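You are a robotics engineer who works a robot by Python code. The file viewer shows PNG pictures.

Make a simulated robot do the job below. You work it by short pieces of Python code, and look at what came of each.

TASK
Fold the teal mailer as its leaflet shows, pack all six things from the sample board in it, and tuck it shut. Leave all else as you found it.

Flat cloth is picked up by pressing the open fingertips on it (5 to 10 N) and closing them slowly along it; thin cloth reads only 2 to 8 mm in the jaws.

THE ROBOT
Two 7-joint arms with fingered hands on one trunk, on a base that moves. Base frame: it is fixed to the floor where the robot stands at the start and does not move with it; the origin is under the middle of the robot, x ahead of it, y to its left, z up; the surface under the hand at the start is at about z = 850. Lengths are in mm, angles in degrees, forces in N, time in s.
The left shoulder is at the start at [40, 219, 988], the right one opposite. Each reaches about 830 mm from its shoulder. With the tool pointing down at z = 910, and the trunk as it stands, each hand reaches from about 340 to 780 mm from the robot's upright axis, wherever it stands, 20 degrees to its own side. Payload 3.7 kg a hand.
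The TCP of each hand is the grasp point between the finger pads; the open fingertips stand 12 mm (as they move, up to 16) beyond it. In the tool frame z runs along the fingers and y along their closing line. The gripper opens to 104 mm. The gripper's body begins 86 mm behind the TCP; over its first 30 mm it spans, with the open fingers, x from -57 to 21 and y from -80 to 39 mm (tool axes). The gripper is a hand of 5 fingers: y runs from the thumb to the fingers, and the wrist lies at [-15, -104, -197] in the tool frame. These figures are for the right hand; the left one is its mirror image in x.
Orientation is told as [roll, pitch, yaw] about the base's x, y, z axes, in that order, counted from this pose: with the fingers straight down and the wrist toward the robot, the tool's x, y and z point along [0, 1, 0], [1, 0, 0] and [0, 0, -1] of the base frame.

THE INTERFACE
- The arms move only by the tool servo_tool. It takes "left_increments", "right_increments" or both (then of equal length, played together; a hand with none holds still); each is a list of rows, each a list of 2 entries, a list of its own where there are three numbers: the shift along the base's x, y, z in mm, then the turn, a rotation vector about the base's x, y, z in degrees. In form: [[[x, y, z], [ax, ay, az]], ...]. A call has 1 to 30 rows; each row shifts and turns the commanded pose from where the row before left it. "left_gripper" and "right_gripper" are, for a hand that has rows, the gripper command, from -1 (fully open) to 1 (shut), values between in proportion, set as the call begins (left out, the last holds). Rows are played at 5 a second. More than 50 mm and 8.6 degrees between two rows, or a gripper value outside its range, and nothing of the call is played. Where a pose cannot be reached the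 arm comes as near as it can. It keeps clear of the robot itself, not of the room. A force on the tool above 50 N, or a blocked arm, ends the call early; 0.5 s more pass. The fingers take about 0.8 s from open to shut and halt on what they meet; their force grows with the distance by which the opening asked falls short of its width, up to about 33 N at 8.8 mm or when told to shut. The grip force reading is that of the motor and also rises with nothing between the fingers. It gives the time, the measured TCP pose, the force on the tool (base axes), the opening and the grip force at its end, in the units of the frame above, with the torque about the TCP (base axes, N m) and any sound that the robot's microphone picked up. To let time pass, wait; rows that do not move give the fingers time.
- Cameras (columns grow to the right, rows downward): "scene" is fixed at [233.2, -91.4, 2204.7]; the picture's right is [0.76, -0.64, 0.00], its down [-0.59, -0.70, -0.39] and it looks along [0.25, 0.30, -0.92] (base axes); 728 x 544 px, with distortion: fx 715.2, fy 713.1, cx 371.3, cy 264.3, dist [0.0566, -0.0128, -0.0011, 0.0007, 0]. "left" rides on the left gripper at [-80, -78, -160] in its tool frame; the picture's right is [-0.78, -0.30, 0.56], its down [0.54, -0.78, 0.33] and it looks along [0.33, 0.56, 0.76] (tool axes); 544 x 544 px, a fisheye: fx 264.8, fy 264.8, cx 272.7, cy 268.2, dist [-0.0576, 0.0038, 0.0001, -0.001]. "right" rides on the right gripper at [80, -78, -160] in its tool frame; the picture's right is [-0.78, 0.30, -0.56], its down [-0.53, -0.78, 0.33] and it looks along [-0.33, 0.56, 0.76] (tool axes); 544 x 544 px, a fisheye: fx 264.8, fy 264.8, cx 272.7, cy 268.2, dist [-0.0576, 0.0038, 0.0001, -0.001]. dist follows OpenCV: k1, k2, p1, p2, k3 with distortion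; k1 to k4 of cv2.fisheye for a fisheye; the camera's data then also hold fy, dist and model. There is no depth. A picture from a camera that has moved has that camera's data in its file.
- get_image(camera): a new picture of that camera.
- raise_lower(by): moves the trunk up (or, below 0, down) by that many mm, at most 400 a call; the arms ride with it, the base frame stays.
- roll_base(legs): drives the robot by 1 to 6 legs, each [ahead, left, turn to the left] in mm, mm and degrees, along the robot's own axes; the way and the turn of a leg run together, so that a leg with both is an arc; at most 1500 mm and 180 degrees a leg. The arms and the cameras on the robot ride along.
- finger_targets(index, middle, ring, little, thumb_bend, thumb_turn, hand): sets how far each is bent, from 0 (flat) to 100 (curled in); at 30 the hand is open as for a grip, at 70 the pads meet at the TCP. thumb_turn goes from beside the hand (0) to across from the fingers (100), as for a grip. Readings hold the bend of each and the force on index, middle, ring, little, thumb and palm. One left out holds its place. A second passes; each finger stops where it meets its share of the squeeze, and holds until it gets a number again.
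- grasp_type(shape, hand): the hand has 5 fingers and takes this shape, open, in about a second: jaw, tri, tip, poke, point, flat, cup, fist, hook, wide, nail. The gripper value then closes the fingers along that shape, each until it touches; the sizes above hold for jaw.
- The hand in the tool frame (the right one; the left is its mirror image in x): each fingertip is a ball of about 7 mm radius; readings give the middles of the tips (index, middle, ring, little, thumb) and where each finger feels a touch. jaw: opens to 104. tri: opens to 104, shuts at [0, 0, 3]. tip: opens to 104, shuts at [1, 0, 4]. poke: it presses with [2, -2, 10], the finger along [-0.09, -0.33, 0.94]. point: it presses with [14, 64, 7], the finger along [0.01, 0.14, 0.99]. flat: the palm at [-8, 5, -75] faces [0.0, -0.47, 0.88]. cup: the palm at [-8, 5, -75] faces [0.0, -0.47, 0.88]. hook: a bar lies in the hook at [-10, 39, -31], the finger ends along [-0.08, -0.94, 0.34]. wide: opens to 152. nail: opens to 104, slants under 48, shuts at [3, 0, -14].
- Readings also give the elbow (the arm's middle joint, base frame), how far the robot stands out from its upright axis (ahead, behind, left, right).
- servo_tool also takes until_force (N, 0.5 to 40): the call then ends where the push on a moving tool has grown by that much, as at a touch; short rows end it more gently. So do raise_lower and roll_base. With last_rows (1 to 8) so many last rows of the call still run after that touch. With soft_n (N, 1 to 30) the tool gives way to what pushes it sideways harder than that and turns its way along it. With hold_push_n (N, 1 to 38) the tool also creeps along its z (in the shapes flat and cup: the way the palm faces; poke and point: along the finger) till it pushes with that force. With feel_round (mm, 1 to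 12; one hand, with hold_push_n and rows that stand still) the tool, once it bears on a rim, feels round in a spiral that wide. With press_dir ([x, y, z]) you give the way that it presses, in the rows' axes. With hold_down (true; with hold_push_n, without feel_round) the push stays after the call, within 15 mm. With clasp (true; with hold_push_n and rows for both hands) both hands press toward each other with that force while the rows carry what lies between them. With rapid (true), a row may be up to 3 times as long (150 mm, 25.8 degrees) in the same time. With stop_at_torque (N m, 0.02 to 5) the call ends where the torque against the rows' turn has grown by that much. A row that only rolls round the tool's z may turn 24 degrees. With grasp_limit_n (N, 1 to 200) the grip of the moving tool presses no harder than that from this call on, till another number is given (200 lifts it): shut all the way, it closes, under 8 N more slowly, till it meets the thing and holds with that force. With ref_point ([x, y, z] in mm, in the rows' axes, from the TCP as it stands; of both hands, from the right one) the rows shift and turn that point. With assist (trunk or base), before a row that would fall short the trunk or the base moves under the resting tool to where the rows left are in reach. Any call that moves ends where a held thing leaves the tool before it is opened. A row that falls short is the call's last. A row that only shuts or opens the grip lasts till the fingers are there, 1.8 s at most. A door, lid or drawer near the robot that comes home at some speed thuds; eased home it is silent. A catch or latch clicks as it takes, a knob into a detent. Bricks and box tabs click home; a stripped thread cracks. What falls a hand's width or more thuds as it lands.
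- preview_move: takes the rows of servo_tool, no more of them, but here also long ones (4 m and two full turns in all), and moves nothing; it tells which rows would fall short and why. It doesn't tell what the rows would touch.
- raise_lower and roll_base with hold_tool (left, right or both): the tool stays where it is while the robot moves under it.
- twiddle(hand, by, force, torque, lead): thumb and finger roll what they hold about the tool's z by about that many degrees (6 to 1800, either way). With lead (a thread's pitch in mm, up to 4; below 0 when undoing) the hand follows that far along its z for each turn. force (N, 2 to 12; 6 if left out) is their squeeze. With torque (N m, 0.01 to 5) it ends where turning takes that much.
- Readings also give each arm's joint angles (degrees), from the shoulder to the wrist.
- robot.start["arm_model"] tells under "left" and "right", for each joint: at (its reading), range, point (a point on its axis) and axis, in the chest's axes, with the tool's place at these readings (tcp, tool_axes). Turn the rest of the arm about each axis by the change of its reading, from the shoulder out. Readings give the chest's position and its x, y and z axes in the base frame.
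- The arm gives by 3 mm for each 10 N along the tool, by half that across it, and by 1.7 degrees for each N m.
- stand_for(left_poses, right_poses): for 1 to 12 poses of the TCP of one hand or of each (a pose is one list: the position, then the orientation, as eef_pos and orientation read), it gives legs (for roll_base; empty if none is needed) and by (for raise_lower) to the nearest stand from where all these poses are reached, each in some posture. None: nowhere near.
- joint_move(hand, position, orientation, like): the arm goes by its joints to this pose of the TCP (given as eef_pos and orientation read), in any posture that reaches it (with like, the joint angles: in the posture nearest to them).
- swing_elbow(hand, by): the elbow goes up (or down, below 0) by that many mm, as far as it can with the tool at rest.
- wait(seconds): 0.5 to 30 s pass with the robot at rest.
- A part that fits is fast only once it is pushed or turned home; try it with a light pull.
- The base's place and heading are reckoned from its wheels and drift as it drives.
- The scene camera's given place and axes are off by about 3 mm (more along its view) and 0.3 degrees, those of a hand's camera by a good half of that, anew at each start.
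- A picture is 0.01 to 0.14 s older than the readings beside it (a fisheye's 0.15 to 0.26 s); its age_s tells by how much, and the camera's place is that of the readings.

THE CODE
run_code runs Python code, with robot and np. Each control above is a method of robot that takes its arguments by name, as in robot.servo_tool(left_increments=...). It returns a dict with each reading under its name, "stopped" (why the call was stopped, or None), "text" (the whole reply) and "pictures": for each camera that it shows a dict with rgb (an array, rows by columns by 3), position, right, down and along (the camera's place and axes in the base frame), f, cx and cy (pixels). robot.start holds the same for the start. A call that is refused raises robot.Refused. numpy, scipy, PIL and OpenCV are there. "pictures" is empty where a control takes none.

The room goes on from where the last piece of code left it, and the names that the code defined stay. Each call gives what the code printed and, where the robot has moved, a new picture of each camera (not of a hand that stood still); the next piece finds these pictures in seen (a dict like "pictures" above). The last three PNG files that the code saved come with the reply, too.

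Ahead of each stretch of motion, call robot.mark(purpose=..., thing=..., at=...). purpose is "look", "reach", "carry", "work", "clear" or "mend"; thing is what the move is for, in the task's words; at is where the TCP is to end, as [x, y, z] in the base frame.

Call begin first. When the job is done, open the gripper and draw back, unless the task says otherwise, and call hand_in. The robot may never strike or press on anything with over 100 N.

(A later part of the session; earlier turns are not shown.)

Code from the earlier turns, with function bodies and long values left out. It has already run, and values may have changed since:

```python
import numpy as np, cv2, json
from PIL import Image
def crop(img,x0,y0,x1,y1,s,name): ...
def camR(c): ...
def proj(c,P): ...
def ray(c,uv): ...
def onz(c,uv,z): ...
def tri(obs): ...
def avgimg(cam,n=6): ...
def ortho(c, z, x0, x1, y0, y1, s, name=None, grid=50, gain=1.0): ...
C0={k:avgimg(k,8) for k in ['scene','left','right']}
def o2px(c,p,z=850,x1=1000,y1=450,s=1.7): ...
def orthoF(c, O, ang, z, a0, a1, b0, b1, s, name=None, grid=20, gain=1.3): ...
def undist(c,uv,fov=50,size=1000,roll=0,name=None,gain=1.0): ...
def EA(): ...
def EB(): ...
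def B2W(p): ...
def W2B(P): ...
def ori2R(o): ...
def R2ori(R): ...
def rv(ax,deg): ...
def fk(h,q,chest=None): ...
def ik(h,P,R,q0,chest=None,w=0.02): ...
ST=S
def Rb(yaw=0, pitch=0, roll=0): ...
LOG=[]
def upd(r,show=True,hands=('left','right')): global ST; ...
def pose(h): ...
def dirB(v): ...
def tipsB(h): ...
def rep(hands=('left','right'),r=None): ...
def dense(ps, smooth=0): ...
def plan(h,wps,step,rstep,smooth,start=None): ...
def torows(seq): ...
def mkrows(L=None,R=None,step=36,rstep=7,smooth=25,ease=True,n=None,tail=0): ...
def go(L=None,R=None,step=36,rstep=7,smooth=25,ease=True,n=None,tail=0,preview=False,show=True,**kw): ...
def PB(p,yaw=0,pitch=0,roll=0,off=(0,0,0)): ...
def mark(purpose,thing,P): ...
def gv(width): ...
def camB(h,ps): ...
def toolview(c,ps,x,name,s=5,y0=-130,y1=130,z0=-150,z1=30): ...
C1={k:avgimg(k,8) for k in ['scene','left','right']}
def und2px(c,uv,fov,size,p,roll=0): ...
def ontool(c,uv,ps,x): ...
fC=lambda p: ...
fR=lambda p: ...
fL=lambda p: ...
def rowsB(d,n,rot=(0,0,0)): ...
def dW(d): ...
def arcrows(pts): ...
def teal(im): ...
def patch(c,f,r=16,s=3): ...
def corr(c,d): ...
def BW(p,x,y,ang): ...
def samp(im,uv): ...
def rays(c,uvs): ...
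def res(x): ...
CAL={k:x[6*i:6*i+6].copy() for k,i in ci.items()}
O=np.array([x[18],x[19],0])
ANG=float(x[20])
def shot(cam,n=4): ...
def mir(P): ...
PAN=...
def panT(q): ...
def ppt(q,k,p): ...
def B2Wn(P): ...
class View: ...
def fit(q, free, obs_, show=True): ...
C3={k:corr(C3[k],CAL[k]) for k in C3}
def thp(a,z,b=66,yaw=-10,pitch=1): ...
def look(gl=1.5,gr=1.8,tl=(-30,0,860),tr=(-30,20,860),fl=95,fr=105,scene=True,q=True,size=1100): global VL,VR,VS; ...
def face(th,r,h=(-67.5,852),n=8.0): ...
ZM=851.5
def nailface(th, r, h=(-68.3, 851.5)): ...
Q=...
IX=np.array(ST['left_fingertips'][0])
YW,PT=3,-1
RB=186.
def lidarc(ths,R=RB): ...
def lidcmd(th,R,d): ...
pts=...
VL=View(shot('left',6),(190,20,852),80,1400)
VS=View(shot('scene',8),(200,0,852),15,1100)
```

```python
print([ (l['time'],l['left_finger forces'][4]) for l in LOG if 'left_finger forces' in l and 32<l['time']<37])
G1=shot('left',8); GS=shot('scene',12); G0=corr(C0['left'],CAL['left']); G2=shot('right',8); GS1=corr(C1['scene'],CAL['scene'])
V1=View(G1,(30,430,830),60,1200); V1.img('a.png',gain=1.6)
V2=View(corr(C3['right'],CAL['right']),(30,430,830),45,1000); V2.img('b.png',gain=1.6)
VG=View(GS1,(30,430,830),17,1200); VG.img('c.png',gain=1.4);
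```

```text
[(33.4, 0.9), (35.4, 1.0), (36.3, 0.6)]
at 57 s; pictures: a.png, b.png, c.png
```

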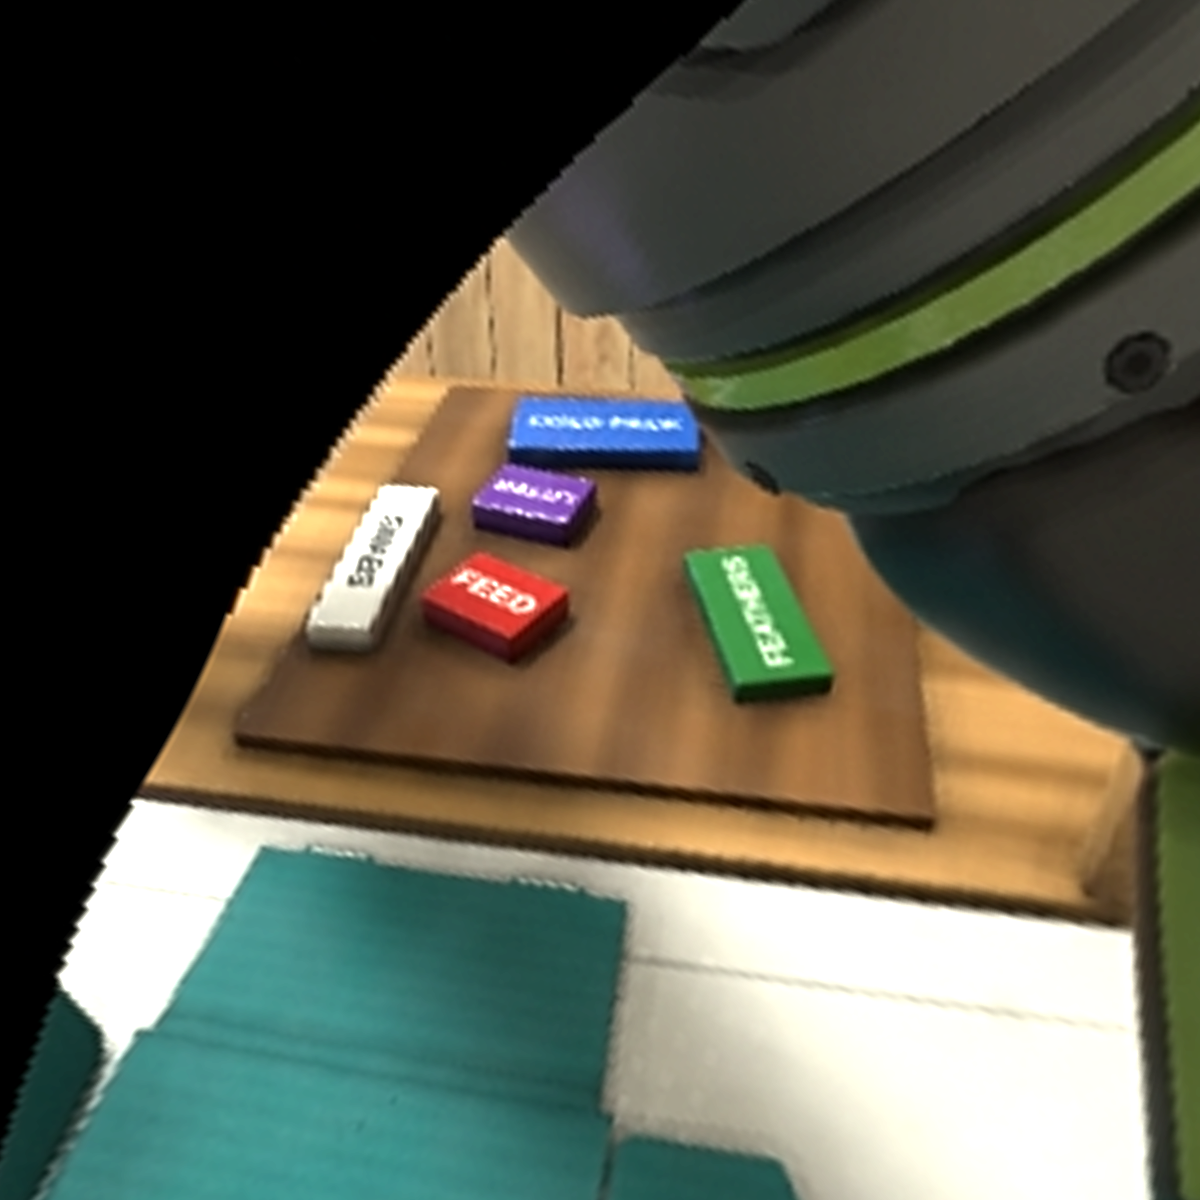

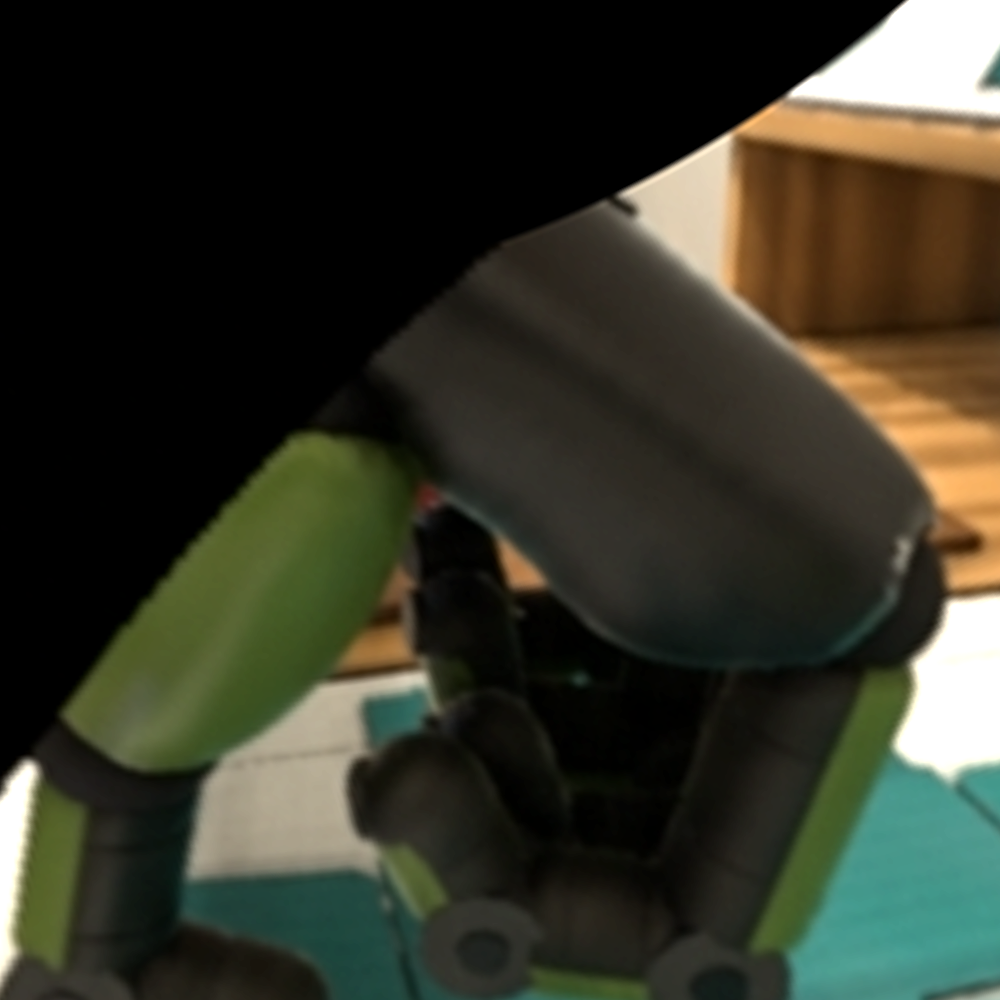

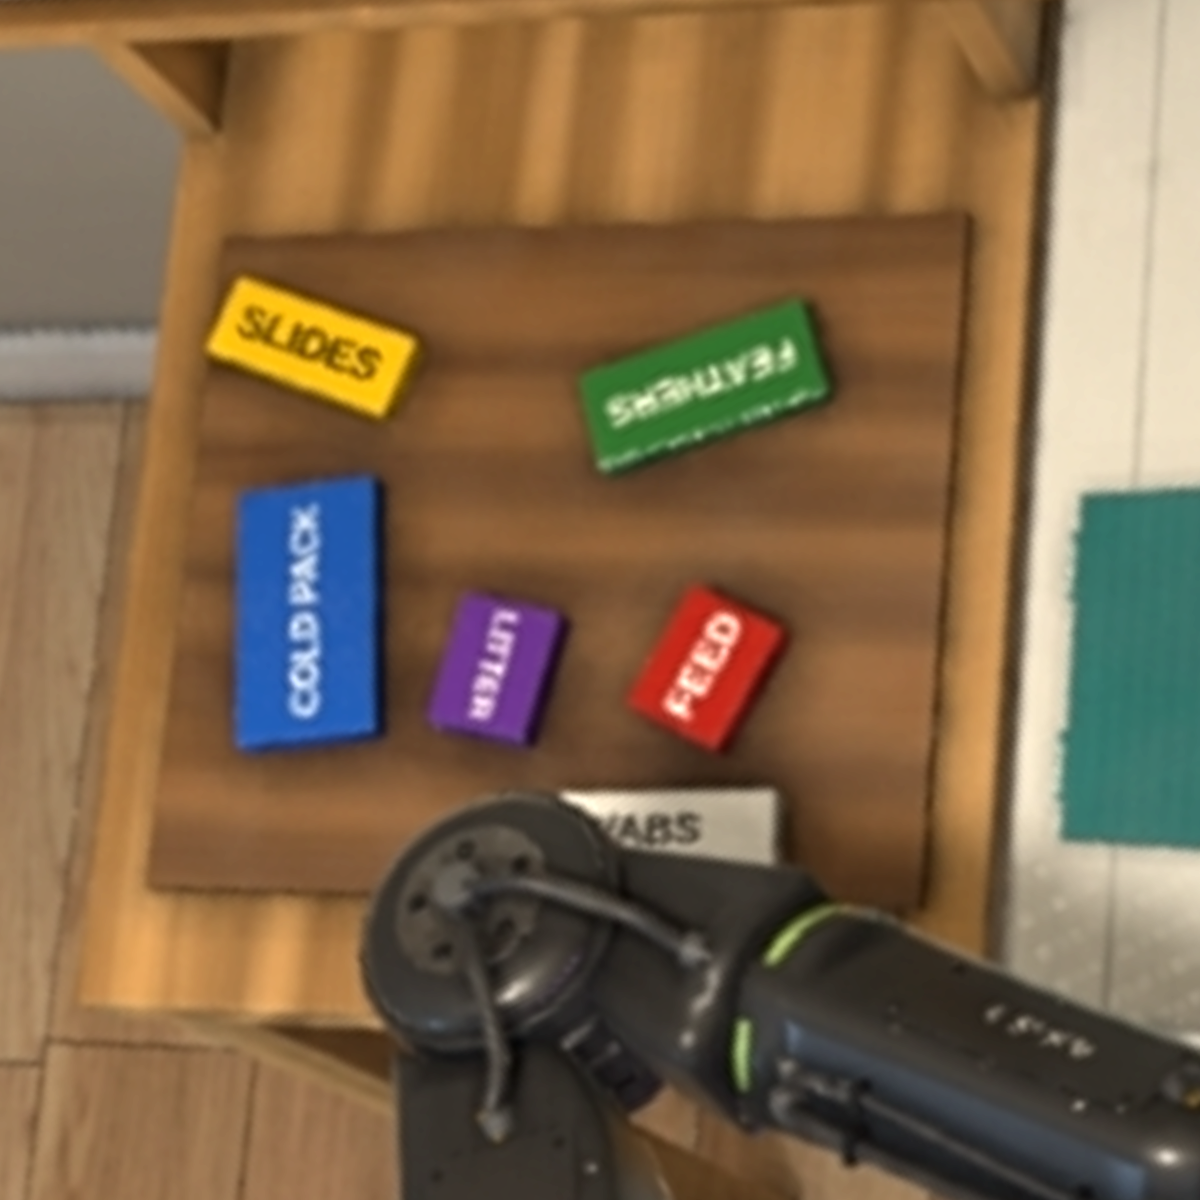

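```python
def T2(*a):
    P,e=tri([(v.c,v.uv(p)) for v,p in a]); return W2B(P),np.abs(np.array(e)).max()
for n,a,b in [('board far R',(934,816),(966,213)),('board near R',(236,735),(920,905)),('table edge',(1090,885),(1033,97)),
 ('feath1',(831,674),(803,299)),('feath2',(735,686),(832,395)),('feath3',(685,552),(603,476)),('feath4',(769,544),(578,376)),
 ('feed1',(568,591),(698,585)),('feed2',(510,641),(783,630)),('feed3',(423,597),(718,747)),('feed4',(481,552),(630,703)),
 ('lit1',(597,479),(468,593)),('lit2',(568,521),(561,609)),('lit3',(472,507),(526,741)),('lit4',(505,464),(431,724)),
 ('cold2',(700,449),(375,476)),('cold3',(510,446),(376,735)),('cold4',(517,397),(236,748)),('swab',(375,626),(776,790))]:
    print(n,T2((V1,a),(VG,b)))
```

```text
board far R (array([170. , 291.4, 858.1]), np.float64(0.2))
board near R (array([-88. , 291.8, 854.2]), np.float64(0.5))
table edge (array([215.7, 268.9, 859.1]), np.float64(0.9))
feath1 (array([134.1, 347.8, 868.9]), np.float64(0.2))
feath2 (array([ 97.3, 334.2, 869. ]), np.float64(0.5))
feath3 (array([ 68.7, 420.4, 868. ]), np.float64(1.0))
feath4 (array([106.6, 433.1, 868.6]), np.float64(0.5))
feed1 (array([ 24.3, 377.9, 872.6]), np.float64(0.5))
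feed2 (array([  7.5, 344.8, 870.5]), np.float64(0.3))
feed3 (array([-35.5, 365.9, 870.9]), np.float64(0.6))
feed4 (array([-19.5, 400.3, 872. ]), np.float64(0.7))
lit1 (array([ 21.4, 466.2, 874.5]), np.float64(0.8))
lit2 (array([ 14.7, 429.1, 873.8]), np.float64(0.4))
lit3 (array([-33.9, 439.4, 869.7]), np.float64(0.5))
lit4 (array([-27.6, 476.9, 871.8]), np.float64(1.0))
cold2 (array([ 67.9, 509.5, 871.5]), np.float64(0.7))
cold3 (array([-30.9, 499.6, 869.1]), np.float64(1.2))
cold4 (array([-38.3, 553.7, 870.7]), np.float64(0.4))
swab (array([-49.9, 344.1, 870. ]), np.float64(1.2))
at 57 s; pictures: none, as the robot has not moved
```

```python
pG=PB((-76,-25,935),0)
mark('mend','teal mailer',pG)
upd(robot.grasp_type(shape='flat',hand='left'),False)
print(ST['left_fingertips'],ST['left_bend'])
P,R=pose('right')
wpR=[(P+np.array([0,0,30.]),R),PB((-30,-32,945),55),PB((-76,-25,950),0)]
s=go(None,wpR,preview=True)
FI=np.array(ST['left_fingertips'][0])
for a,b,z,yaw,pt in [(150,175,862,-45,-8),(190,130,859,-45,-8),(165,130,920,-65,-5),(85,130,972,-90,0),(0,130,960,-90,5),(-28,130,925,-90,10),(35,92,890,-90,15)]:
    ps=PB((a,b,z),yaw,pt,off=FI); q,e,er=ik('left',ps[0],ps[1],np.array([45,50,-25,90,80,-80,-40.])); pts=fk('left',q)[2]
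    print((a,b,z,yaw,pt),q,round(e,1),'elbow',W2B(pts[3]),'wrist',W2B(pts[5]),'cam',camB('left',ps))
```

```text
[[-9.9, 93.3, -20.6], [11.0, 103.9, -16.4], [33.6, 91.5, -17.6], [56.2, 64.4, -26.2], [-43.2, 55.2, -45.1]] [4.0, 3.0, 6.0, 19.0, 73.0, 11.0]
15 rows; every row is in reach
right fingertips at the last pose, as now bent (base frame): [[522.0, 59.0, 934.0], [527.0, 44.0, 933.0], [533.0, 29.0, 937.0], [540.0, 14.0, 949.0], [450.0, 29.0, 936.0]]
(150, 175, 862, -45, -8) [ 29.3  49.5 -17.4  87.3  66.3 -60.9 -17.7] 0.0 elbow [-246.6  474.   949.3] wrist [  11.8  348.4 1009.3] cam [-33.2 259.1 976.2]
(190, 130, 859, -45, -8) [ 40.3  41.4 -24.   76.1  62.  -60.8 -19.1] 0.0 elbow [-209.4  424.5  949.5] wrist [  51.8  303.4 1006.3] cam [  6.8 214.1 973.2]
(165, 130, 920, -65, -5) [ 55.3  41.8 -26.7  63.1  77.5 -77.6 -43.9] 0.0 elbow [-173.4  413.1 1000.1] wrist [  97.8  333.  1078.7] cam [  24.2  266.  1043.9]
(85, 130, 972, -90, 0) [ 66.2  40.7 -29.6  58.7  83.6 -98.9 -61. ] 0.0 elbow [-153.   399.9 1040. ] wrist [ 109.9  327.7 1148.6] cam [  14.9  301.3 1111.4]
(0, 130, 960, -90, 5) [ 53.9  50.6 -27.4  88.2  88.5 -98.1 -43.8] 0.0 elbow [-190.3  455.5 1015. ] wrist [  24.9  311.6 1153.1] cam [ -70.1  288.5 1113.8]
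(-28, 130, 925, -90, 10) [ 49.4  52.8 -29.1  96.4  86.2 -96.8 -39.3] 0.0 elbow [-202.8  468.  1006.9] wrist [  -3.1  294.1 1133.2] cam [ -98.1  274.5 1092. ]
(35, 92, 890, -90, 15) [ 59.4  40.  -37.6  77.   75.1 -97.8 -46.1] 0.0 elbow [-163.1  398.2 1009.2] wrist [  59.9  237.3 1111.7] cam [ -35.1  221.4 1069. ]
at 58 s; pictures: scene, left
```

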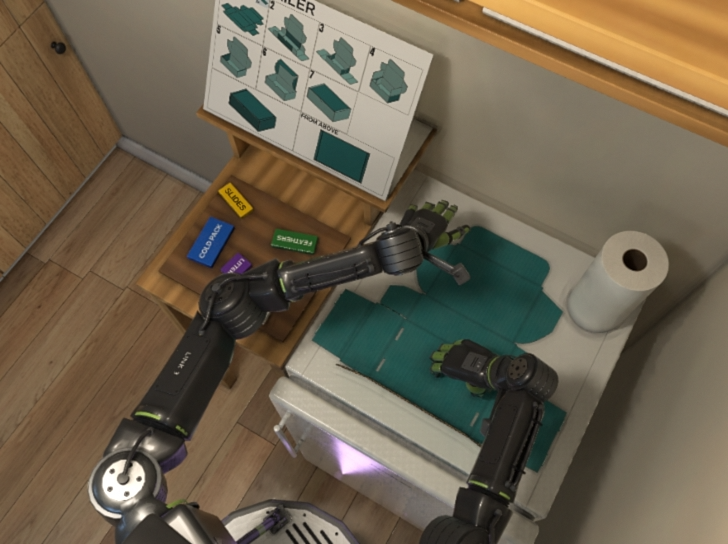

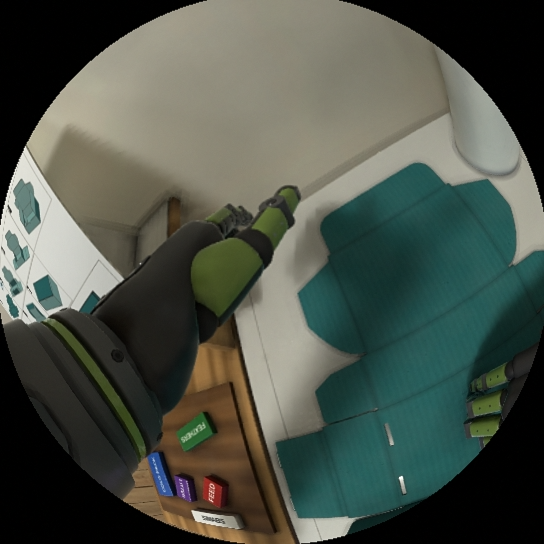

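```python
V1=View(corr(C1['left'],CAL['left']),(250,290,930),50,900); V1.img('a.png',gain=1.4)
V2=View(corr(C1['right'],CAL['right']),(250,290,930),50,900); V2.img('b.png',gain=1.6)
VG=View(GS1,(250,290,930),12,900); VG.img('c.png',gain=1.4);
```

```text
at 58 s; pictures: a.png, b.png, c.png
```

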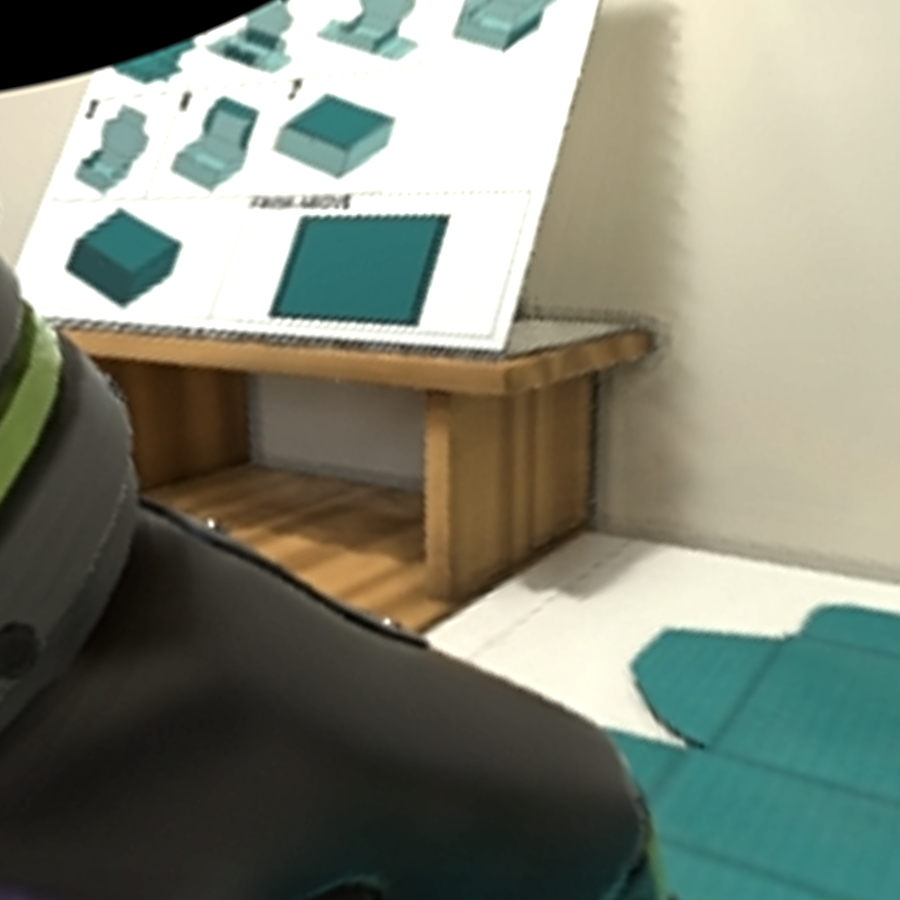

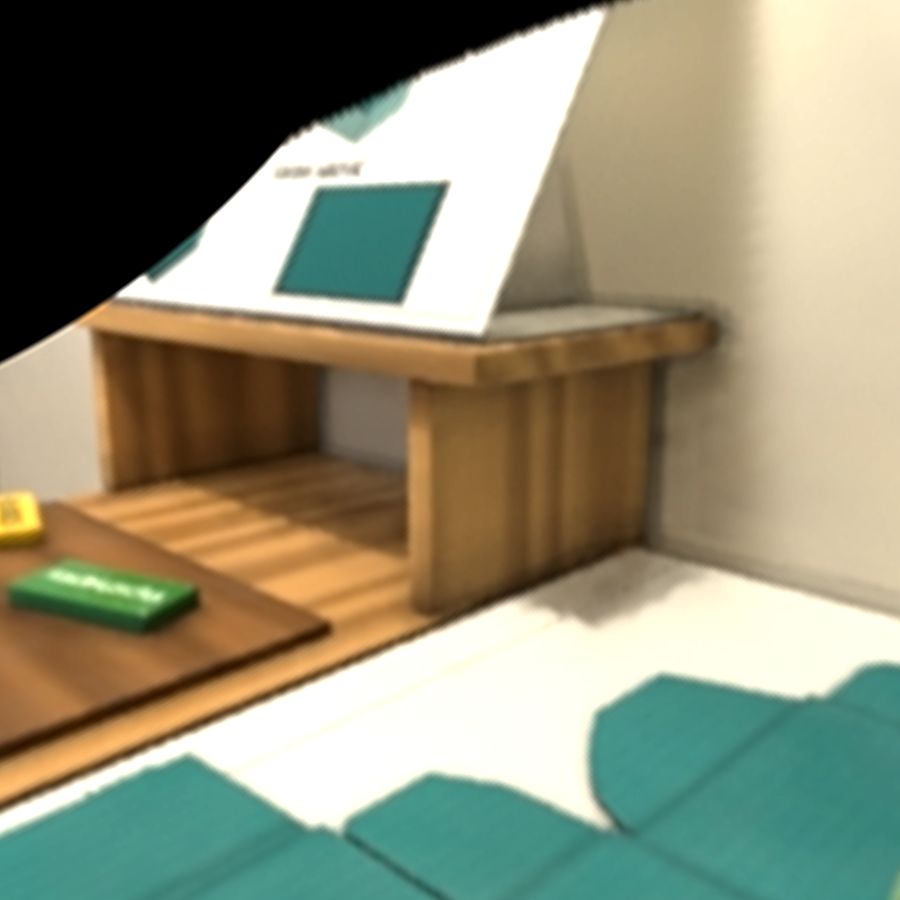

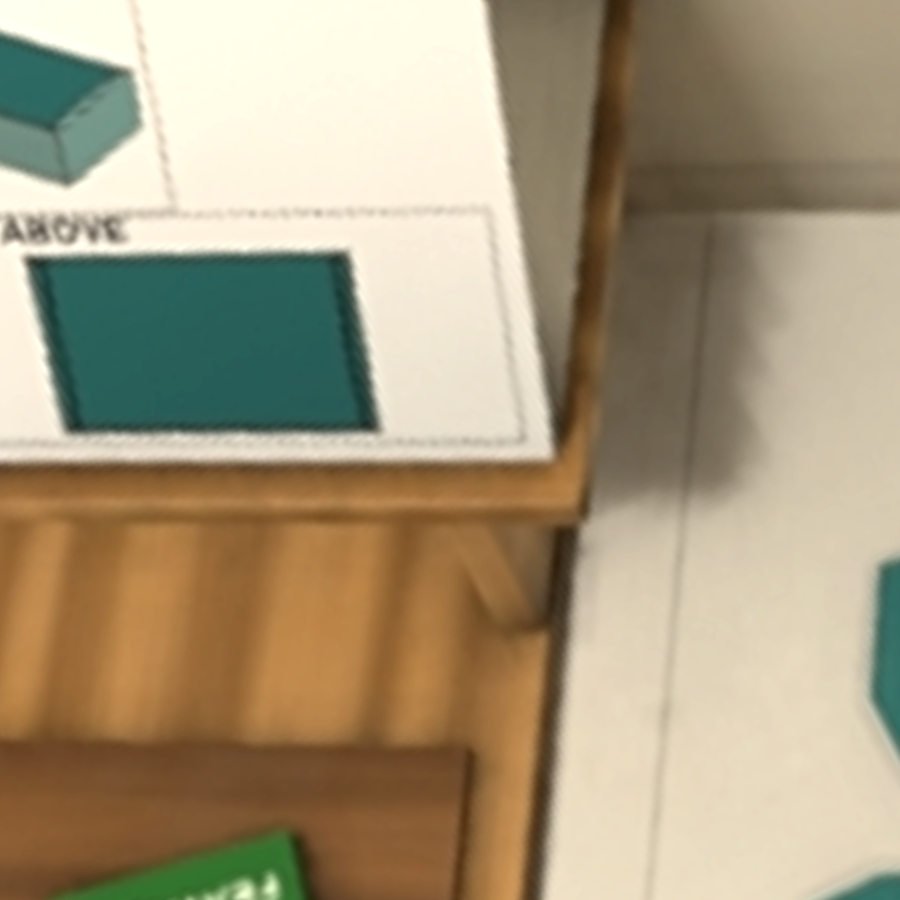

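```python
print('shelf top corner',T2((V1,(503,367)),(V2,(474,347)),(VG,(574,501))))
print('shelf low corner',T2((V1,(503,394)),(V2,(474,385)),(VG,(582,523))))
print('post foot',T2((V1,(450,600)),(V2,(433,614)),(VG,(546,629))))
print('leaflet corner',T2((V1,(503,349)),(V2,(485,333)),(VG,(555,457))))
O0=O.copy(); ANG0=ANG
ENV={'fridge':((-129,-279,0),(380,260,850)),'door':((-191,-277,0),(-141,258,846)),'table':((-133,268,700),(400,625,851)),'board':((-88,291,850),(171,595,857)),
 'post':((213,270,850),(400,290,980)),'shelf':((198,233,970),(400,650,992)),'leaflet':((210,238,990),(400,640,1300)),'rwall':((-1500,-500,0),(500,-378,2500)),'bwall':((392,-500,0),(500,1500,2500)),
 'roll':((228,-262,850),(342,-148,1090))}
def seg(a,b,r0,r1=None,n=None):
    a=np.array(a,float); b=np.array(b,float); r1=r0 if r1 is None else r1
    n=n or max(2,int(np.linalg.norm(b-a)/(0.6*min(r0,r1)))+1)
    return [np.r_[a+(b-a)*t,r0+(r1-r0)*t] for t in np.linspace(0,1,n)]
MCP=np.array([[10,31,-73],[-10,30,-70],[-29,25,-73],[-46,16,-80.]])
def handmodel(h,tips=None,slant=False):
    # spheres in the tool frame (built for the right hand)
    tips=np.array(ST[h+'_fingertips'] if tips is None else tips,float).copy(); m=np.array([1 if h=='right' else -1,1,1.]); tips*=m
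    parts={}
    for i,nm in enumerate(['index','middle','ring','little']):
        Ls=np.array([[42,25.5,19],[42,27,19],[40,26,19],[34,22,19]][i],float)
        d=tips[i]-MCP[i]; D=np.linalg.norm(d)
        def chord(k): 
            an=np.array([0,k,1.7*k]); return (Ls*np.cos(an)).sum(),(Ls*np.sin(an)).sum()
        ks=np.linspace(0,1.9,96); k=ks[np.argmin([abs(np.hypot(*chord(k))-D) for k in ks])]
        u=d/D; w=np.cross([1.,0,0],u); w/=np.linalg.norm(w)      # w: toward the pad side
        c=chord(k); a0=-np.arctan2(c[1],c[0]); an=a0+np.array([0,k,1.7*k]); p=[MCP[i]]
        for L,a in zip(Ls,an): p.append(p[-1]+L*(np.cos(a)*u+np.sin(a)*w))
        p[-1]=tips[i]
        parts[nm]=seg(p[0],p[1],10.5,10)+seg(p[1],p[2],10,9)+seg(p[2],p[3],8.5,7)[:-2]; parts[nm+'tip']=seg(p[2],p[3],8.5,7)[-2:]
    c=np.array([2,-26,-86.]); d=tips[4]-c; D=np.linalg.norm(d); u=d/D; o=np.array([0.25 if abs(u[0])>0.3 else 0,-1,0.]); o-=u*(o@u); o/=np.linalg.norm(o)
    bow=np.sqrt(max(102**2-D**2,4))*0.33
    pm=c+d*0.43+o*bow*0.8; pi=c+d*(0.77 if not slant else 0.88)+o*bow*(0.75 if not slant else 1.0)
    parts['thumb']=seg(c+d*0.15+o*bow*0.2,c+d*0.27+o*bow*0.45,16)+seg(pm,pi,11,9.5)+seg(pi,tips[4],8.5,7)[:-2]; parts['thumbtip']=seg(pi,tips[4],8.5,7)[-2:]
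    parts['palm']=sum([seg(MCP[i]+[0,-3,-3],[-15+(MCP[i][0]+18)*0.6,-42,-115],13,19) for i in range(4)],[])
    parts['wrist']=seg((-15,-56,-133),(-15,-78,-163),33)+seg((-15,-104,-197),(-15,-104,-197),52,n=1)
    parts['cam']=seg((84,-85,-170),(84,-85,-170),25,n=1)+seg((15,-80,-165),(70,-85,-170),10)
    return {k:np.array(v)*np.r_[m,1] for k,v in parts.items()}
def spheres(h,ps,hm,q0=None):
    out={k:np.c_[W2B(ps[0]+v[:,:3]@ps[1].T),v[:,3]] for k,v in hm.items()}
    if q0 is not None:
        q,e,er=ik(h,ps[0],ps[1],q0); pts=W2B(fk(h,q)[2]); q0[:]=q
        out['forearm']=np.array(seg(pts[3],pts[5],52,40)); out['upper']=np.array(seg(pts[1],pts[3],50,58)); out['_e']=(e,er)
    return out
def polydist(P,poly):
    poly=np.array(poly,float); A=poly; Bq=np.roll(poly,-1,0); d=Bq-A
    t=np.clip(((P[:,None,:2]-A)*d).sum(-1)/(d*d).sum(-1),0,1); e=np.linalg.norm(P[:,None,:2]-(A+t[...,None]*d),axis=-1).min(1)
    x,y=P[:,0:1],P[:,1:2]; cr=((A[:,1]>y)!=(Bq[:,1]>y))&(x<A[:,0]+(y-A[:,1])*d[:,0]/np.where(d[:,1]==0,1e-9,d[:,1]))
    e[cr.sum(1)%2==1]=0
    return np.hypot(e,P[:,2])-1.5
def clear(sp,q=None,other=None,lim=8,T=None):
    out=[]; T=T or (panT(q) if q else {})
    for k,v in sp.items():
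        if k=='_e':
            if v[0]>1 or v[1]>0.5: out.append(('REACH','',round(v[0])))
            continue
        for n,(lo,hi) in ENV.items():
            d=(np.linalg.norm(np.maximum(np.maximum(np.array(lo)-v[:,:3],v[:,:3]-np.array(hi)),0),axis=1)-v[:,3]).min()
            if d<lim*(3 if k in('forearm','upper','wrist') else 1): out.append((k,n,int(round(d))))
        for n,(R,t) in T.items():
            d=(polydist((v[:,:3]-t)@R,PAN[n][3])-v[:,3]).min()
            if d<lim: out.append((k,n,int(round(d))))
        for n,w in (other or {}).items():
            if n=='_e': continue
            d=(np.linalg.norm(v[:,None,:3]-w[None,:,:3],axis=-1)-v[:,None,3]-w[None,:,3]).min()
            if d<lim*2: out.append((k,'other '+n,int(round(d))))
    return ' '.join(f'{a}/{b}:{c}' for a,b,c in out)
def drawhand(V,im,sp,col=(255,255,0)):
    for k,v in sp.items():
        if k=='_e': continue
        p=V.px(v[:,:3]); D=np.linalg.norm(B2Wn(v[:,:3])-V.c['position'],axis=1)
        for (x_,y_),r_,dd in zip(p,v[:,3],D):
            if abs(x_)<3000 and abs(y_)<3000 and dd>40: cv2.circle(im,(int(x_),int(y_)),int(r_/dd*V.n/2/V.t),col,1)
    return im
Q.update(back=0,lid=0,wingL=0)
hmL=handmodel('left'); hmR=handmodel('right')
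VS=View(shot('scene'),(60,60,950),24,1100); im=VS.img(gain=1.5); drawhand(VS,im,spheres('left',pose('left'),hmL,np.array(ST['left_joint angles']))); drawhand(VS,im,spheres('right',pose('right'),hmR,np.array(ST['right_joint angles']))); Image.fromarray(im).save('a.png')
VR=View(shot('right'),(150,140,1000),60,900); im=VR.img(gain=1.8); drawhand(VR,im,spheres('left',pose('left'),hmL)); Image.fromarray(im).save('b.png')
V=View(corr(C1['left'],CAL['left']),(8,-50,940),60,900); im=V.img(gain=1.6)
l1=[l for l in LOG if l.get('time')==7.0][0]
drawhand(V,im,spheres('right',(np.array(l1['right_eef_pos']),ori2R(l1['right_orientation'])),handmodel('right',l1['right_fingertips']))); Image.fromarray(im).save('c.png')
```

```text
shelf top corner (array([202.9, 229.8, 990.4]), np.float64(1.0))
shelf low corner (array([202.5, 229.7, 975.4]), np.float64(0.5))
post foot (array([216.8, 269.2, 853.3]), np.float64(0.4))
leaflet corner (array([215.9, 236.2, 996.3]), np.float64(0.7))
at 58 s; pictures: a.png, b.png, c.png
```

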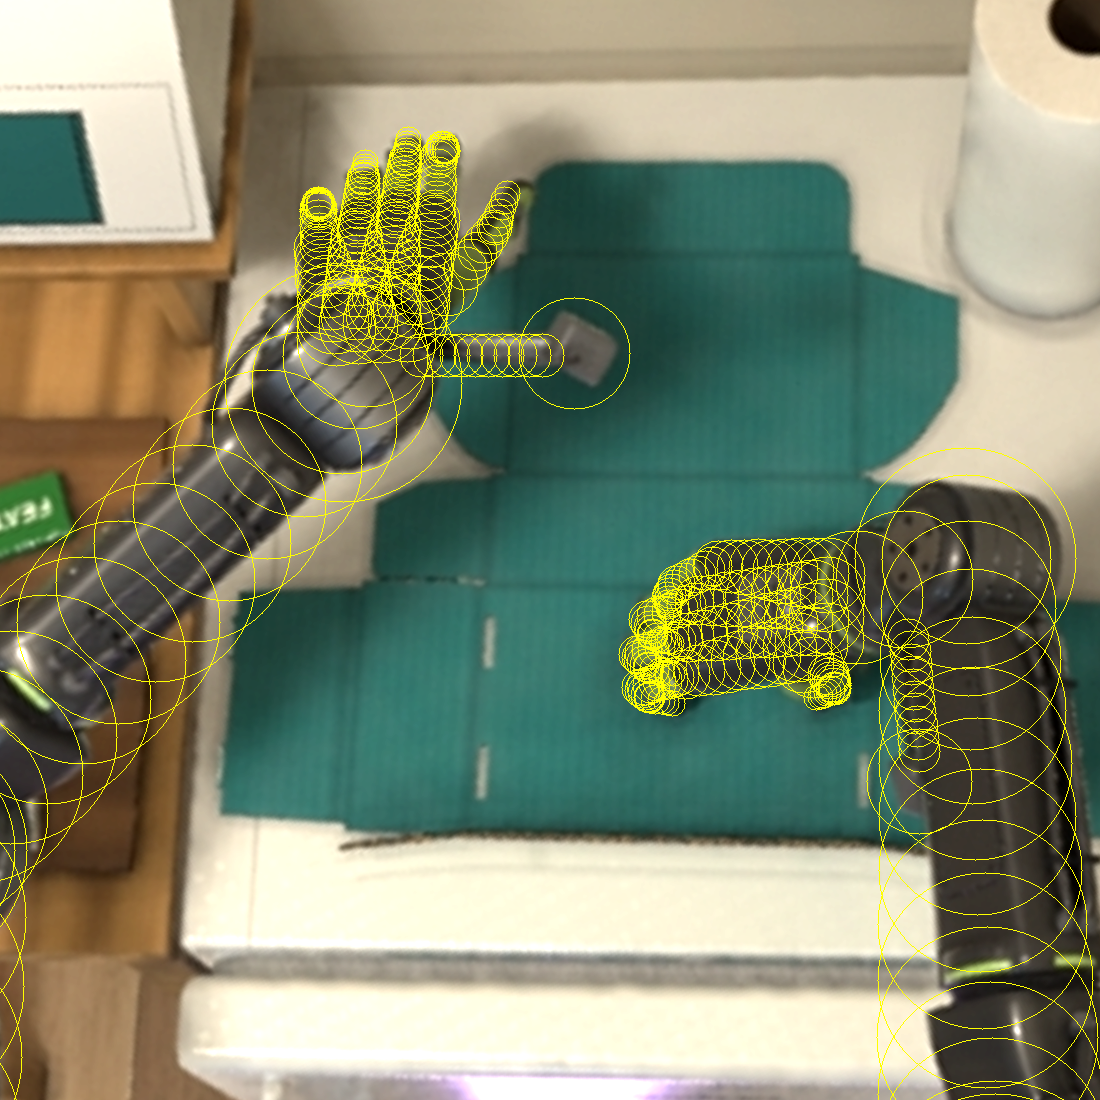

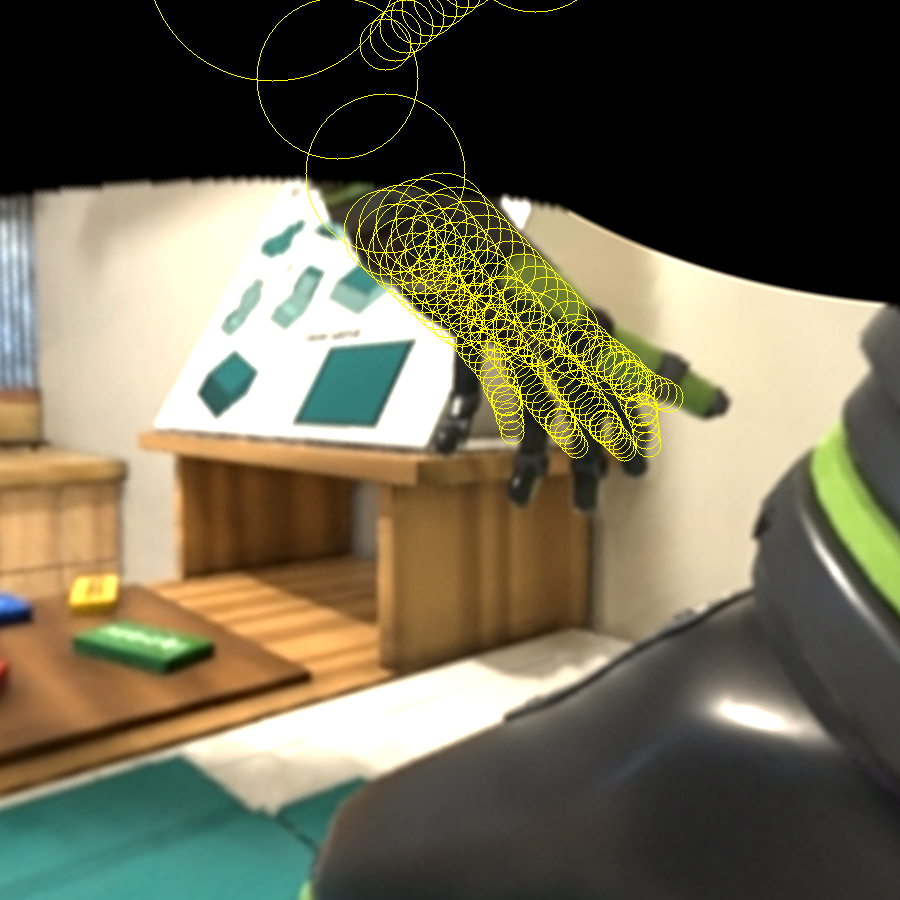

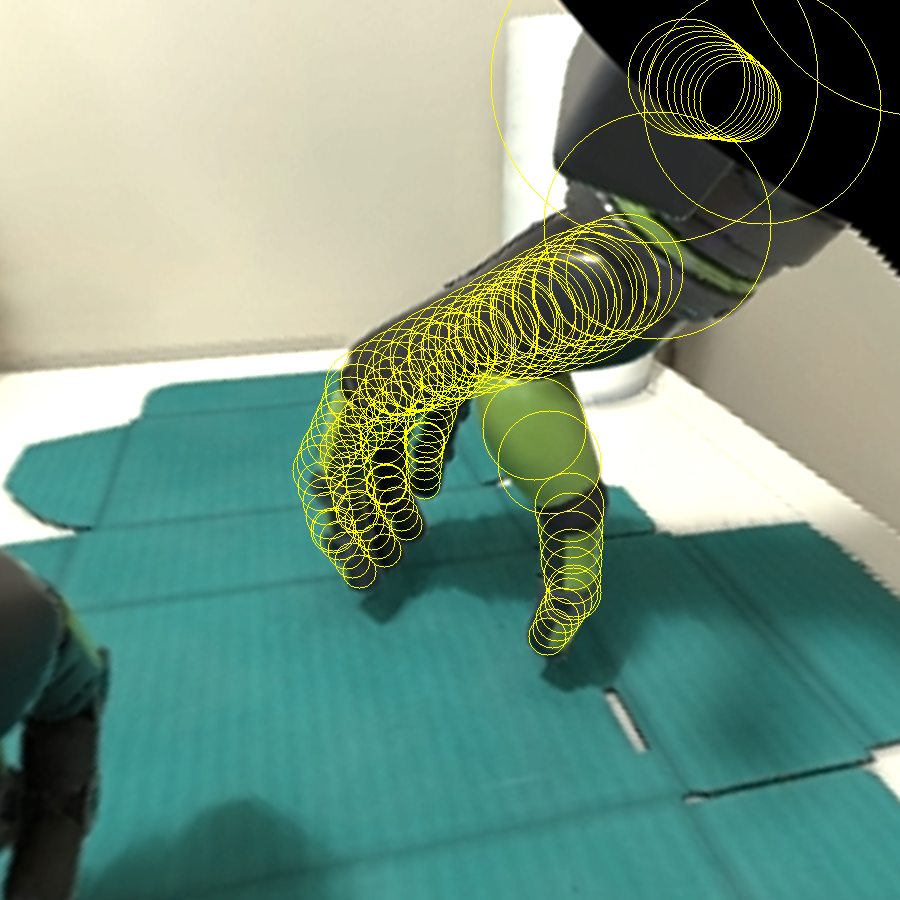

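```python
ENV.update(shelf=((201,228,974),(400,650,992)),leaflet=((213,234,990),(400,640,1300)),post=((214,268,850),(400,290,980)))
Q.update(dz=0.,pitch=0.,roll=0.)
def panT(q):
    T={'floor':(rv([0,0,1],q['dyaw'])@rv([0,1,0],q['pitch']+1e-9)@rv([1,0,0],q['roll']+1e-9),np.array([q['da'],q['db'],ZM+q['dz']]))}
    for k,(par,p,ax,_) in PAN.items():
        if par is None: continue
        R,t=T[par]; Rl=rv([ax[0],ax[1],0],q[k]); p=np.array([p[0],p[1],0.]); T[k]=(R@Rl,R@(p-Rl@p)+t)
    return T
H=90.; pit=np.degrees(np.arcsin(H/397))
Ql={**Q,'pitch':pit+1.5,'dz':H*328/397-2,'back':2,'lid':1,'front':90-pit,'da':Q['da']-1}
print('tuck edge',ppt(Ql,'tuck',(328,0)),'wing',ppt(Ql,'wingL',(195,152)),ppt(Ql,'wingL',(243,152)),'ear',ppt(Ql,'ebL',(116,169)),'side',ppt(Ql,'inL',(63,241)))
q0=np.array([30,50,-18,87,66,-61,-18.])
hmL=handmodel('left'); FI=np.array(ST['left_fingertips'][0])
for p,yaw,pt,qq in [((172,172,864),-62,-6,Q),((172,172,864),-62,-6,Ql),((186,134,862),-62,-6,Ql),((186,134,862),-62,-6,{**Q,'back':8.5})]:
    sp=spheres('left',PB(p,yaw,pt,off=FI),hmL,q0); print(p,yaw,pt,clear(sp,qq)); print('   ',sp['middletip'][-1],sp['thumbtip'][-1],sp['ringtip'][-1])
print()
for th,yaw,pt in [(15,-64,-6),(30,-68,-4),(45,-74,-2),(60,-82,0),(75,-90,0),(90,-92,0),(110,-92,4),(130,-92,8),(145,-92,10)]:
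    qq={**Q,'back':th,'lid':5}; p=ppt(qq,'wingL',(186,134,-8.5)); sp=spheres('left',PB(p,yaw,pt,off=FI),hmL,q0); print(th,p,clear(sp,qq))
```

```text
tuck edge [321.   -3.5 853.3] wing [192.2 149.8 880. ] [239.2 149.3 870.4] ear [115.  167.6 896.2] side [ 64.1 240.1 908. ]
(172, 172, 864) -62 -6 indextip/fridge:7 middle/fridge:8 middletip/fridge:4 ringtip/fridge:4
    [195.6 172.1 860.9   7. ] [123.6 192.1 884.4   7. ] [209.7 193.7 860.8   7. ]
(172, 172, 864) -62 -6 indextip/fridge:7 middle/fridge:8 middletip/fridge:4 ringtip/fridge:4
    [195.6 172.1 860.9   7. ] [123.6 192.1 884.4   7. ] [209.7 193.7 860.8   7. ]
(186, 134, 862) -62 -6 index/wingL:-9 indextip/fridge:5 indextip/wingL:6 middle/fridge:6 middle/wingL:-3 middletip/fridge:2 middletip/wingL:7 ring/fridge:7 ring/wingL:7 ringtip/fridge:2 ringtip/wingL:6 littletip/fridge:8
    [209.6 134.1 858.9   7. ] [137.6 154.1 882.4   7. ] [223.7 155.7 858.8   7. ]
(186, 134, 862) -62 -6 index/wingL:-7 indextip/fridge:5 indextip/wingL:-7 middle/fridge:6 middle/wingL:-9 middletip/fridge:2 middletip/wingL:2 ring/fridge:7 ring/wingL:6 ringtip/fridge:2 ringtip/wingL:6 littletip/fridge:8
    [209.6 134.1 858.9   7. ] [137.6 154.1 882.4   7. ] [223.7 155.7 858.8   7. ]

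15 [186.6 131.9 878.2] index/wingL:-9 indextip/wingL:-5 middle/wingL:-7 middletip/wingL:8
30 [175.8 132.  906.9] index/wingL:-9 indextip/wingL:-4 middle/wingL:-4 little/shelf:3 palm/shelf:-2
45 [157.9 132.1 931.9] index/wingL:-8 indextip/wingL:-4 middle/wingL:0 little/shelf:1 palm/shelf:-1
60 [134.2 132.4 951.3] index/wingL:-10 indextip/wingL:-2 middle/wingL:6
75 [106.2 132.6 964. ] index/wingL:-9 indextip/wingL:-1
90 [ 76.  132.9 969. ] index/wingL:0 indextip/wingL:0
110 [ 35.5 133.3 963.3] index/wingL:3 indextip/wingL:0
130 [ -0.5 133.7 944. ] index/wingL:6 indextip/wingL:0
145 [-22.  133.9 922.1] index/wingL:7 indextip/wingL:0 middletip/wingL:5
at 58 s; pictures: none, as the robot has not moved
```

```python
q0=np.array([30,50,-18,87,66,-61,-18.])
for p,yaw,pt,qq in [((174,174,866),-66,-15,Q),((174,174,866),-66,-15,Ql),((188,130,862),-66,-15,Ql),((188,130,862),-66,-15,{**Q,'back':8.5})]:
    sp=spheres('left',PB(p,yaw,pt,off=FI),hmL,q0); print(p,yaw,pt,clear(sp,qq),q0,sp['forearm'][0]); print('   ',sp['middletip'][-1],sp['thumbtip'][-1],sp['ringtip'][-1],sp['littletip'][-1])
print()
SW=[(15,-64,-15),(30,-60,-15),(45,-62,-15),(60,-72,-12),(75,-84,-8),(90,-90,-4),(110,-92,0),(130,-92,5),(145,-92,8)]
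for th,yaw,pt in SW:
    qq={**Q,'back':th,'lid':5,'wingL':10}; p=ppt(qq,'wingL',(186,130,-8.5)); sp=spheres('left',PB(p,yaw,pt,off=FI),hmL,q0); print(th,p,clear(sp,qq,lim=10),q0)
```

```text
(174, 174, 866) -66 -15 middletip/fridge:8 ringtip/fridge:6 little/post:6 littletip/fridge:7 [ 45.9  39.2 -13.2  50.9  83.1 -72.8 -65.8] [-192.1  411.2  964.3   52. ]
    [197.7 172.2 864.7   7. ] [126.  199.9 879.8   7. ] [213.3 192.6 862.6   7. ] [222.4 227.7 863.9   7. ]
(174, 174, 866) -66 -15 middletip/fridge:8 ringtip/fridge:6 little/post:6 littletip/fridge:7 [ 45.9  39.2 -13.2  50.9  83.1 -72.8 -65.9] [-192.1  411.2  964.3   52. ]
    [197.7 172.2 864.7   7. ] [126.  199.9 879.8   7. ] [213.3 192.6 862.6   7. ] [222.4 227.7 863.9   7. ]
(188, 130, 862) -66 -15 index/wingL:-10 indextip/fridge:5 indextip/wingL:6 middle/fridge:6 middle/wingL:-3 middletip/fridge:4 middletip/wingL:5 ring/fridge:5 ring/wingL:3 ringtip/fridge:2 ringtip/wingL:4 littletip/fridge:3 [ 50.   34.2 -16.1  46.8  80.1 -70.  -65. ] [-177.6  381.3  967.7   52. ]
    [211.7 128.2 860.7   7. ] [140.  155.9 875.8   7. ] [227.3 148.6 858.6   7. ] [236.4 183.7 859.9   7. ]
(188, 130, 862) -66 -15 index/wingL:-8 indextip/fridge:5 indextip/wingL:-6 middle/fridge:6 middle/wingL:-9 middletip/fridge:4 middletip/wingL:1 ring/fridge:5 ring/wingL:4 ringtip/fridge:2 ringtip/wingL:5 littletip/fridge:3 [ 50.   34.2 -16.1  46.8  80.1 -70.  -65. ] [-177.6  381.3  967.7   52. ]
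    [211.7 128.2 860.7   7. ] [140.  155.9 875.8   7. ] [227.3 148.6 858.6   7. ] [236.4 183.7 859.9   7. ]

15 [184.5 128.8 883.8] index/wingL:-8 indextip/wingL:-4 middle/wingL:-3 middletip/wingL:7 [ 47.8  36.2 -15.7  55.2  78.8 -69.9 -57.2]
30 [172.3 129.  911.8] index/wingL:-8 indextip/wingL:-4 middle/wingL:0 [ 43.2  39.5 -14.5  68.7  76.  -69.1 -44.4]
45 [153.3 129.1 935.7] index/wingL:-9 indextip/wingL:-3 middle/wingL:3 [ 42.7  41.7 -13.7  73.9  77.6 -72.2 -41.9]
60 [128.7 129.4 953.9] index/wingL:-10 indextip/wingL:-2 middle/wingL:8 [ 49.5  41.8 -15.7  68.7  81.7 -82.6 -49.8]
75 [100.3 129.7 965.1] index/wingL:-6 indextip/wingL:-1 [ 57.7  40.4 -19.5  61.3  83.4 -93.5 -59.3]
90 [ 69.9 130.  968.5] index/wingL:1 indextip/wingL:0 [ 58.9  41.1 -21.5  64.7  83.8 -99.  -59.7]
110 [ 30.  130.4 960.7] index/wingL:4 indextip/wingL:0 [  54.1   44.2  -21.1   76.8   85.  -100.8  -53.8]
130 [ -4.8 130.7 939.8] index/wingL:6 indextip/wingL:0 middletip/wingL:9 thumbtip/wingL:10 [  48.9   47.   -21.3   88.1   84.2 -100.9  -47.3]
145 [-25.  130.9 916.9] index/wingL:8 indextip/wingL:0 middle/wingL:9 middletip/wingL:4 [ 45.   48.5 -21.8  94.   83.  -99.9 -44.3]
at 58 s; pictures: none, as the robot has not moved
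```

```python
def check(seqs,q,hms=None,lim=6,every=1):
    hms=hms or {}; q0={h:np.array(ST[h+'_joint angles'],float) for h in ('left','right')}
    hm={h:hms.get(h) or handmodel(h) for h in q0}; n=len(list(seqs.values())[0])
    for i in list(range(1,n-1,every))+[n-1]:
        sp={h:spheres(h,seqs[h][i] if h in seqs else pose(h),hm[h],q0[h]) for h in q0}
        qq=q(i/(n-1)) if callable(q) else q
        for h in seqs:
            o='right' if h=='left' else 'left'; s=clear(sp[h],qq,sp[o],lim)
            if s: print(i,h,s)
pE=PB((165,169,867),-58,-15,off=FI)
wpL=[PB((200,150,950),-25,-8,off=FI),PB((168,168,900),-55,-15,off=FI),pE]
wpR=[(P+np.array([0,0,42.]),R),PB((-30,-32,950),50),PB((-77,-25,950),0),PB((-77,-25,935),0)]
rows,seqs=mkrows(wpL,wpR); check(seqs,Q); go(wpL,wpR,preview=True);
```

```text
6 left little/shelf:3
7 left little/shelf:1
8 left little/shelf:6
15 rows; every row is in reach
left fingertips at the last pose, as now bent (base frame): [[650.0, 310.0, 867.0], [671.0, 320.0, 865.0], [676.0, 344.0, 864.0], [667.0, 380.0, 865.0], [595.0, 311.0, 881.0]]
right fingertips at the last pose, as now bent (base frame): [[521.0, 59.0, 919.0], [526.0, 44.0, 918.0], [532.0, 29.0, 922.0], [539.0, 14.0, 934.0], [449.0, 29.0, 920.0]]
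at 58 s; pictures: scene
```

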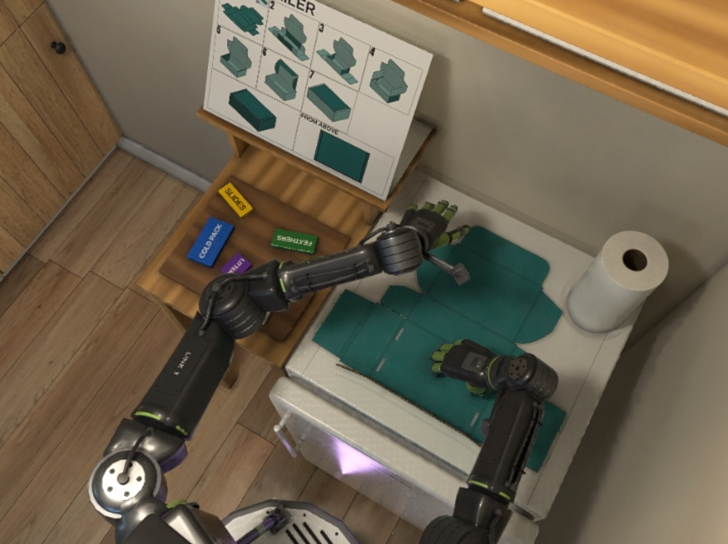

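```python
OFF={'left':np.zeros(3),'right':np.zeros(3)}
def cpose(h): P,R=pose(h); return P+OFF[h],R
def mkrows(L=None,R=None,step=36,rstep=7,smooth=25,ease=True,n=None,tail=0):
    pl={h:plan(h,w,step,rstep,smooth,cpose(h)) for h,w in (('left',L),('right',R)) if w is not None}
    N=n or max(1,int(np.ceil(max(p[1] for p in pl.values()))))
    w=np.ones(N)
    if ease and N>=3: w=np.r_[0.5,np.ones(N-1),0.5]
    u=np.r_[0,np.cumsum(w)]/w.sum()
    seqs={h:[p[0](x) for x in u] for h,p in pl.items()}
    return {h+'_increments':torows(s)+[[[0,0,0],[0,0,0]]]*tail for h,s in seqs.items()},seqs
def go(L=None,R=None,step=36,rstep=7,smooth=25,ease=True,n=None,tail=0,preview=False,show=True,safe=True,**kw):
    rows,seqs=mkrows(L,R,step,rstep,smooth,ease,n,tail)
    if preview or safe:
        t=robot.preview_move(**rows)['text']; ok='every row is in reach' in t
        if preview or not ok: print(len(list(rows.values())[0]),'rows;',t.split('\n')[0])
        if preview: return seqs
        if not ok: raise RuntimeError('not in reach')
    r=upd(robot.servo_tool(**rows,**kw),show,[k[:-11] for k in rows])
    for h in seqs: OFF[h]=np.zeros(3)
    return r
OFF['right']=np.array([0,0,-12.])
wpL=[PB((185,112,935),-25,-8,off=FI),PB((162,150,895),-52,-15,off=FI),pE]
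wpR=[(P+np.array([0,0,42.]),R),PB((-30,-32,950),50),PB((-77,-25,950),0),PB((-77,-25,925),0),PB((-77,-25,893),0)]
rows,seqs=mkrows(wpL,wpR); check(seqs,Q,lim=9)
```

```text
1 right indextip/floor:6 middletip/fridge:8 middletip/floor:5 thumbtip/fridge:9 thumbtip/floor:6
16 left middletip/fridge:9 ringtip/fridge:7 littletip/fridge:8
at 58 s; pictures: none, as the robot has not moved
```

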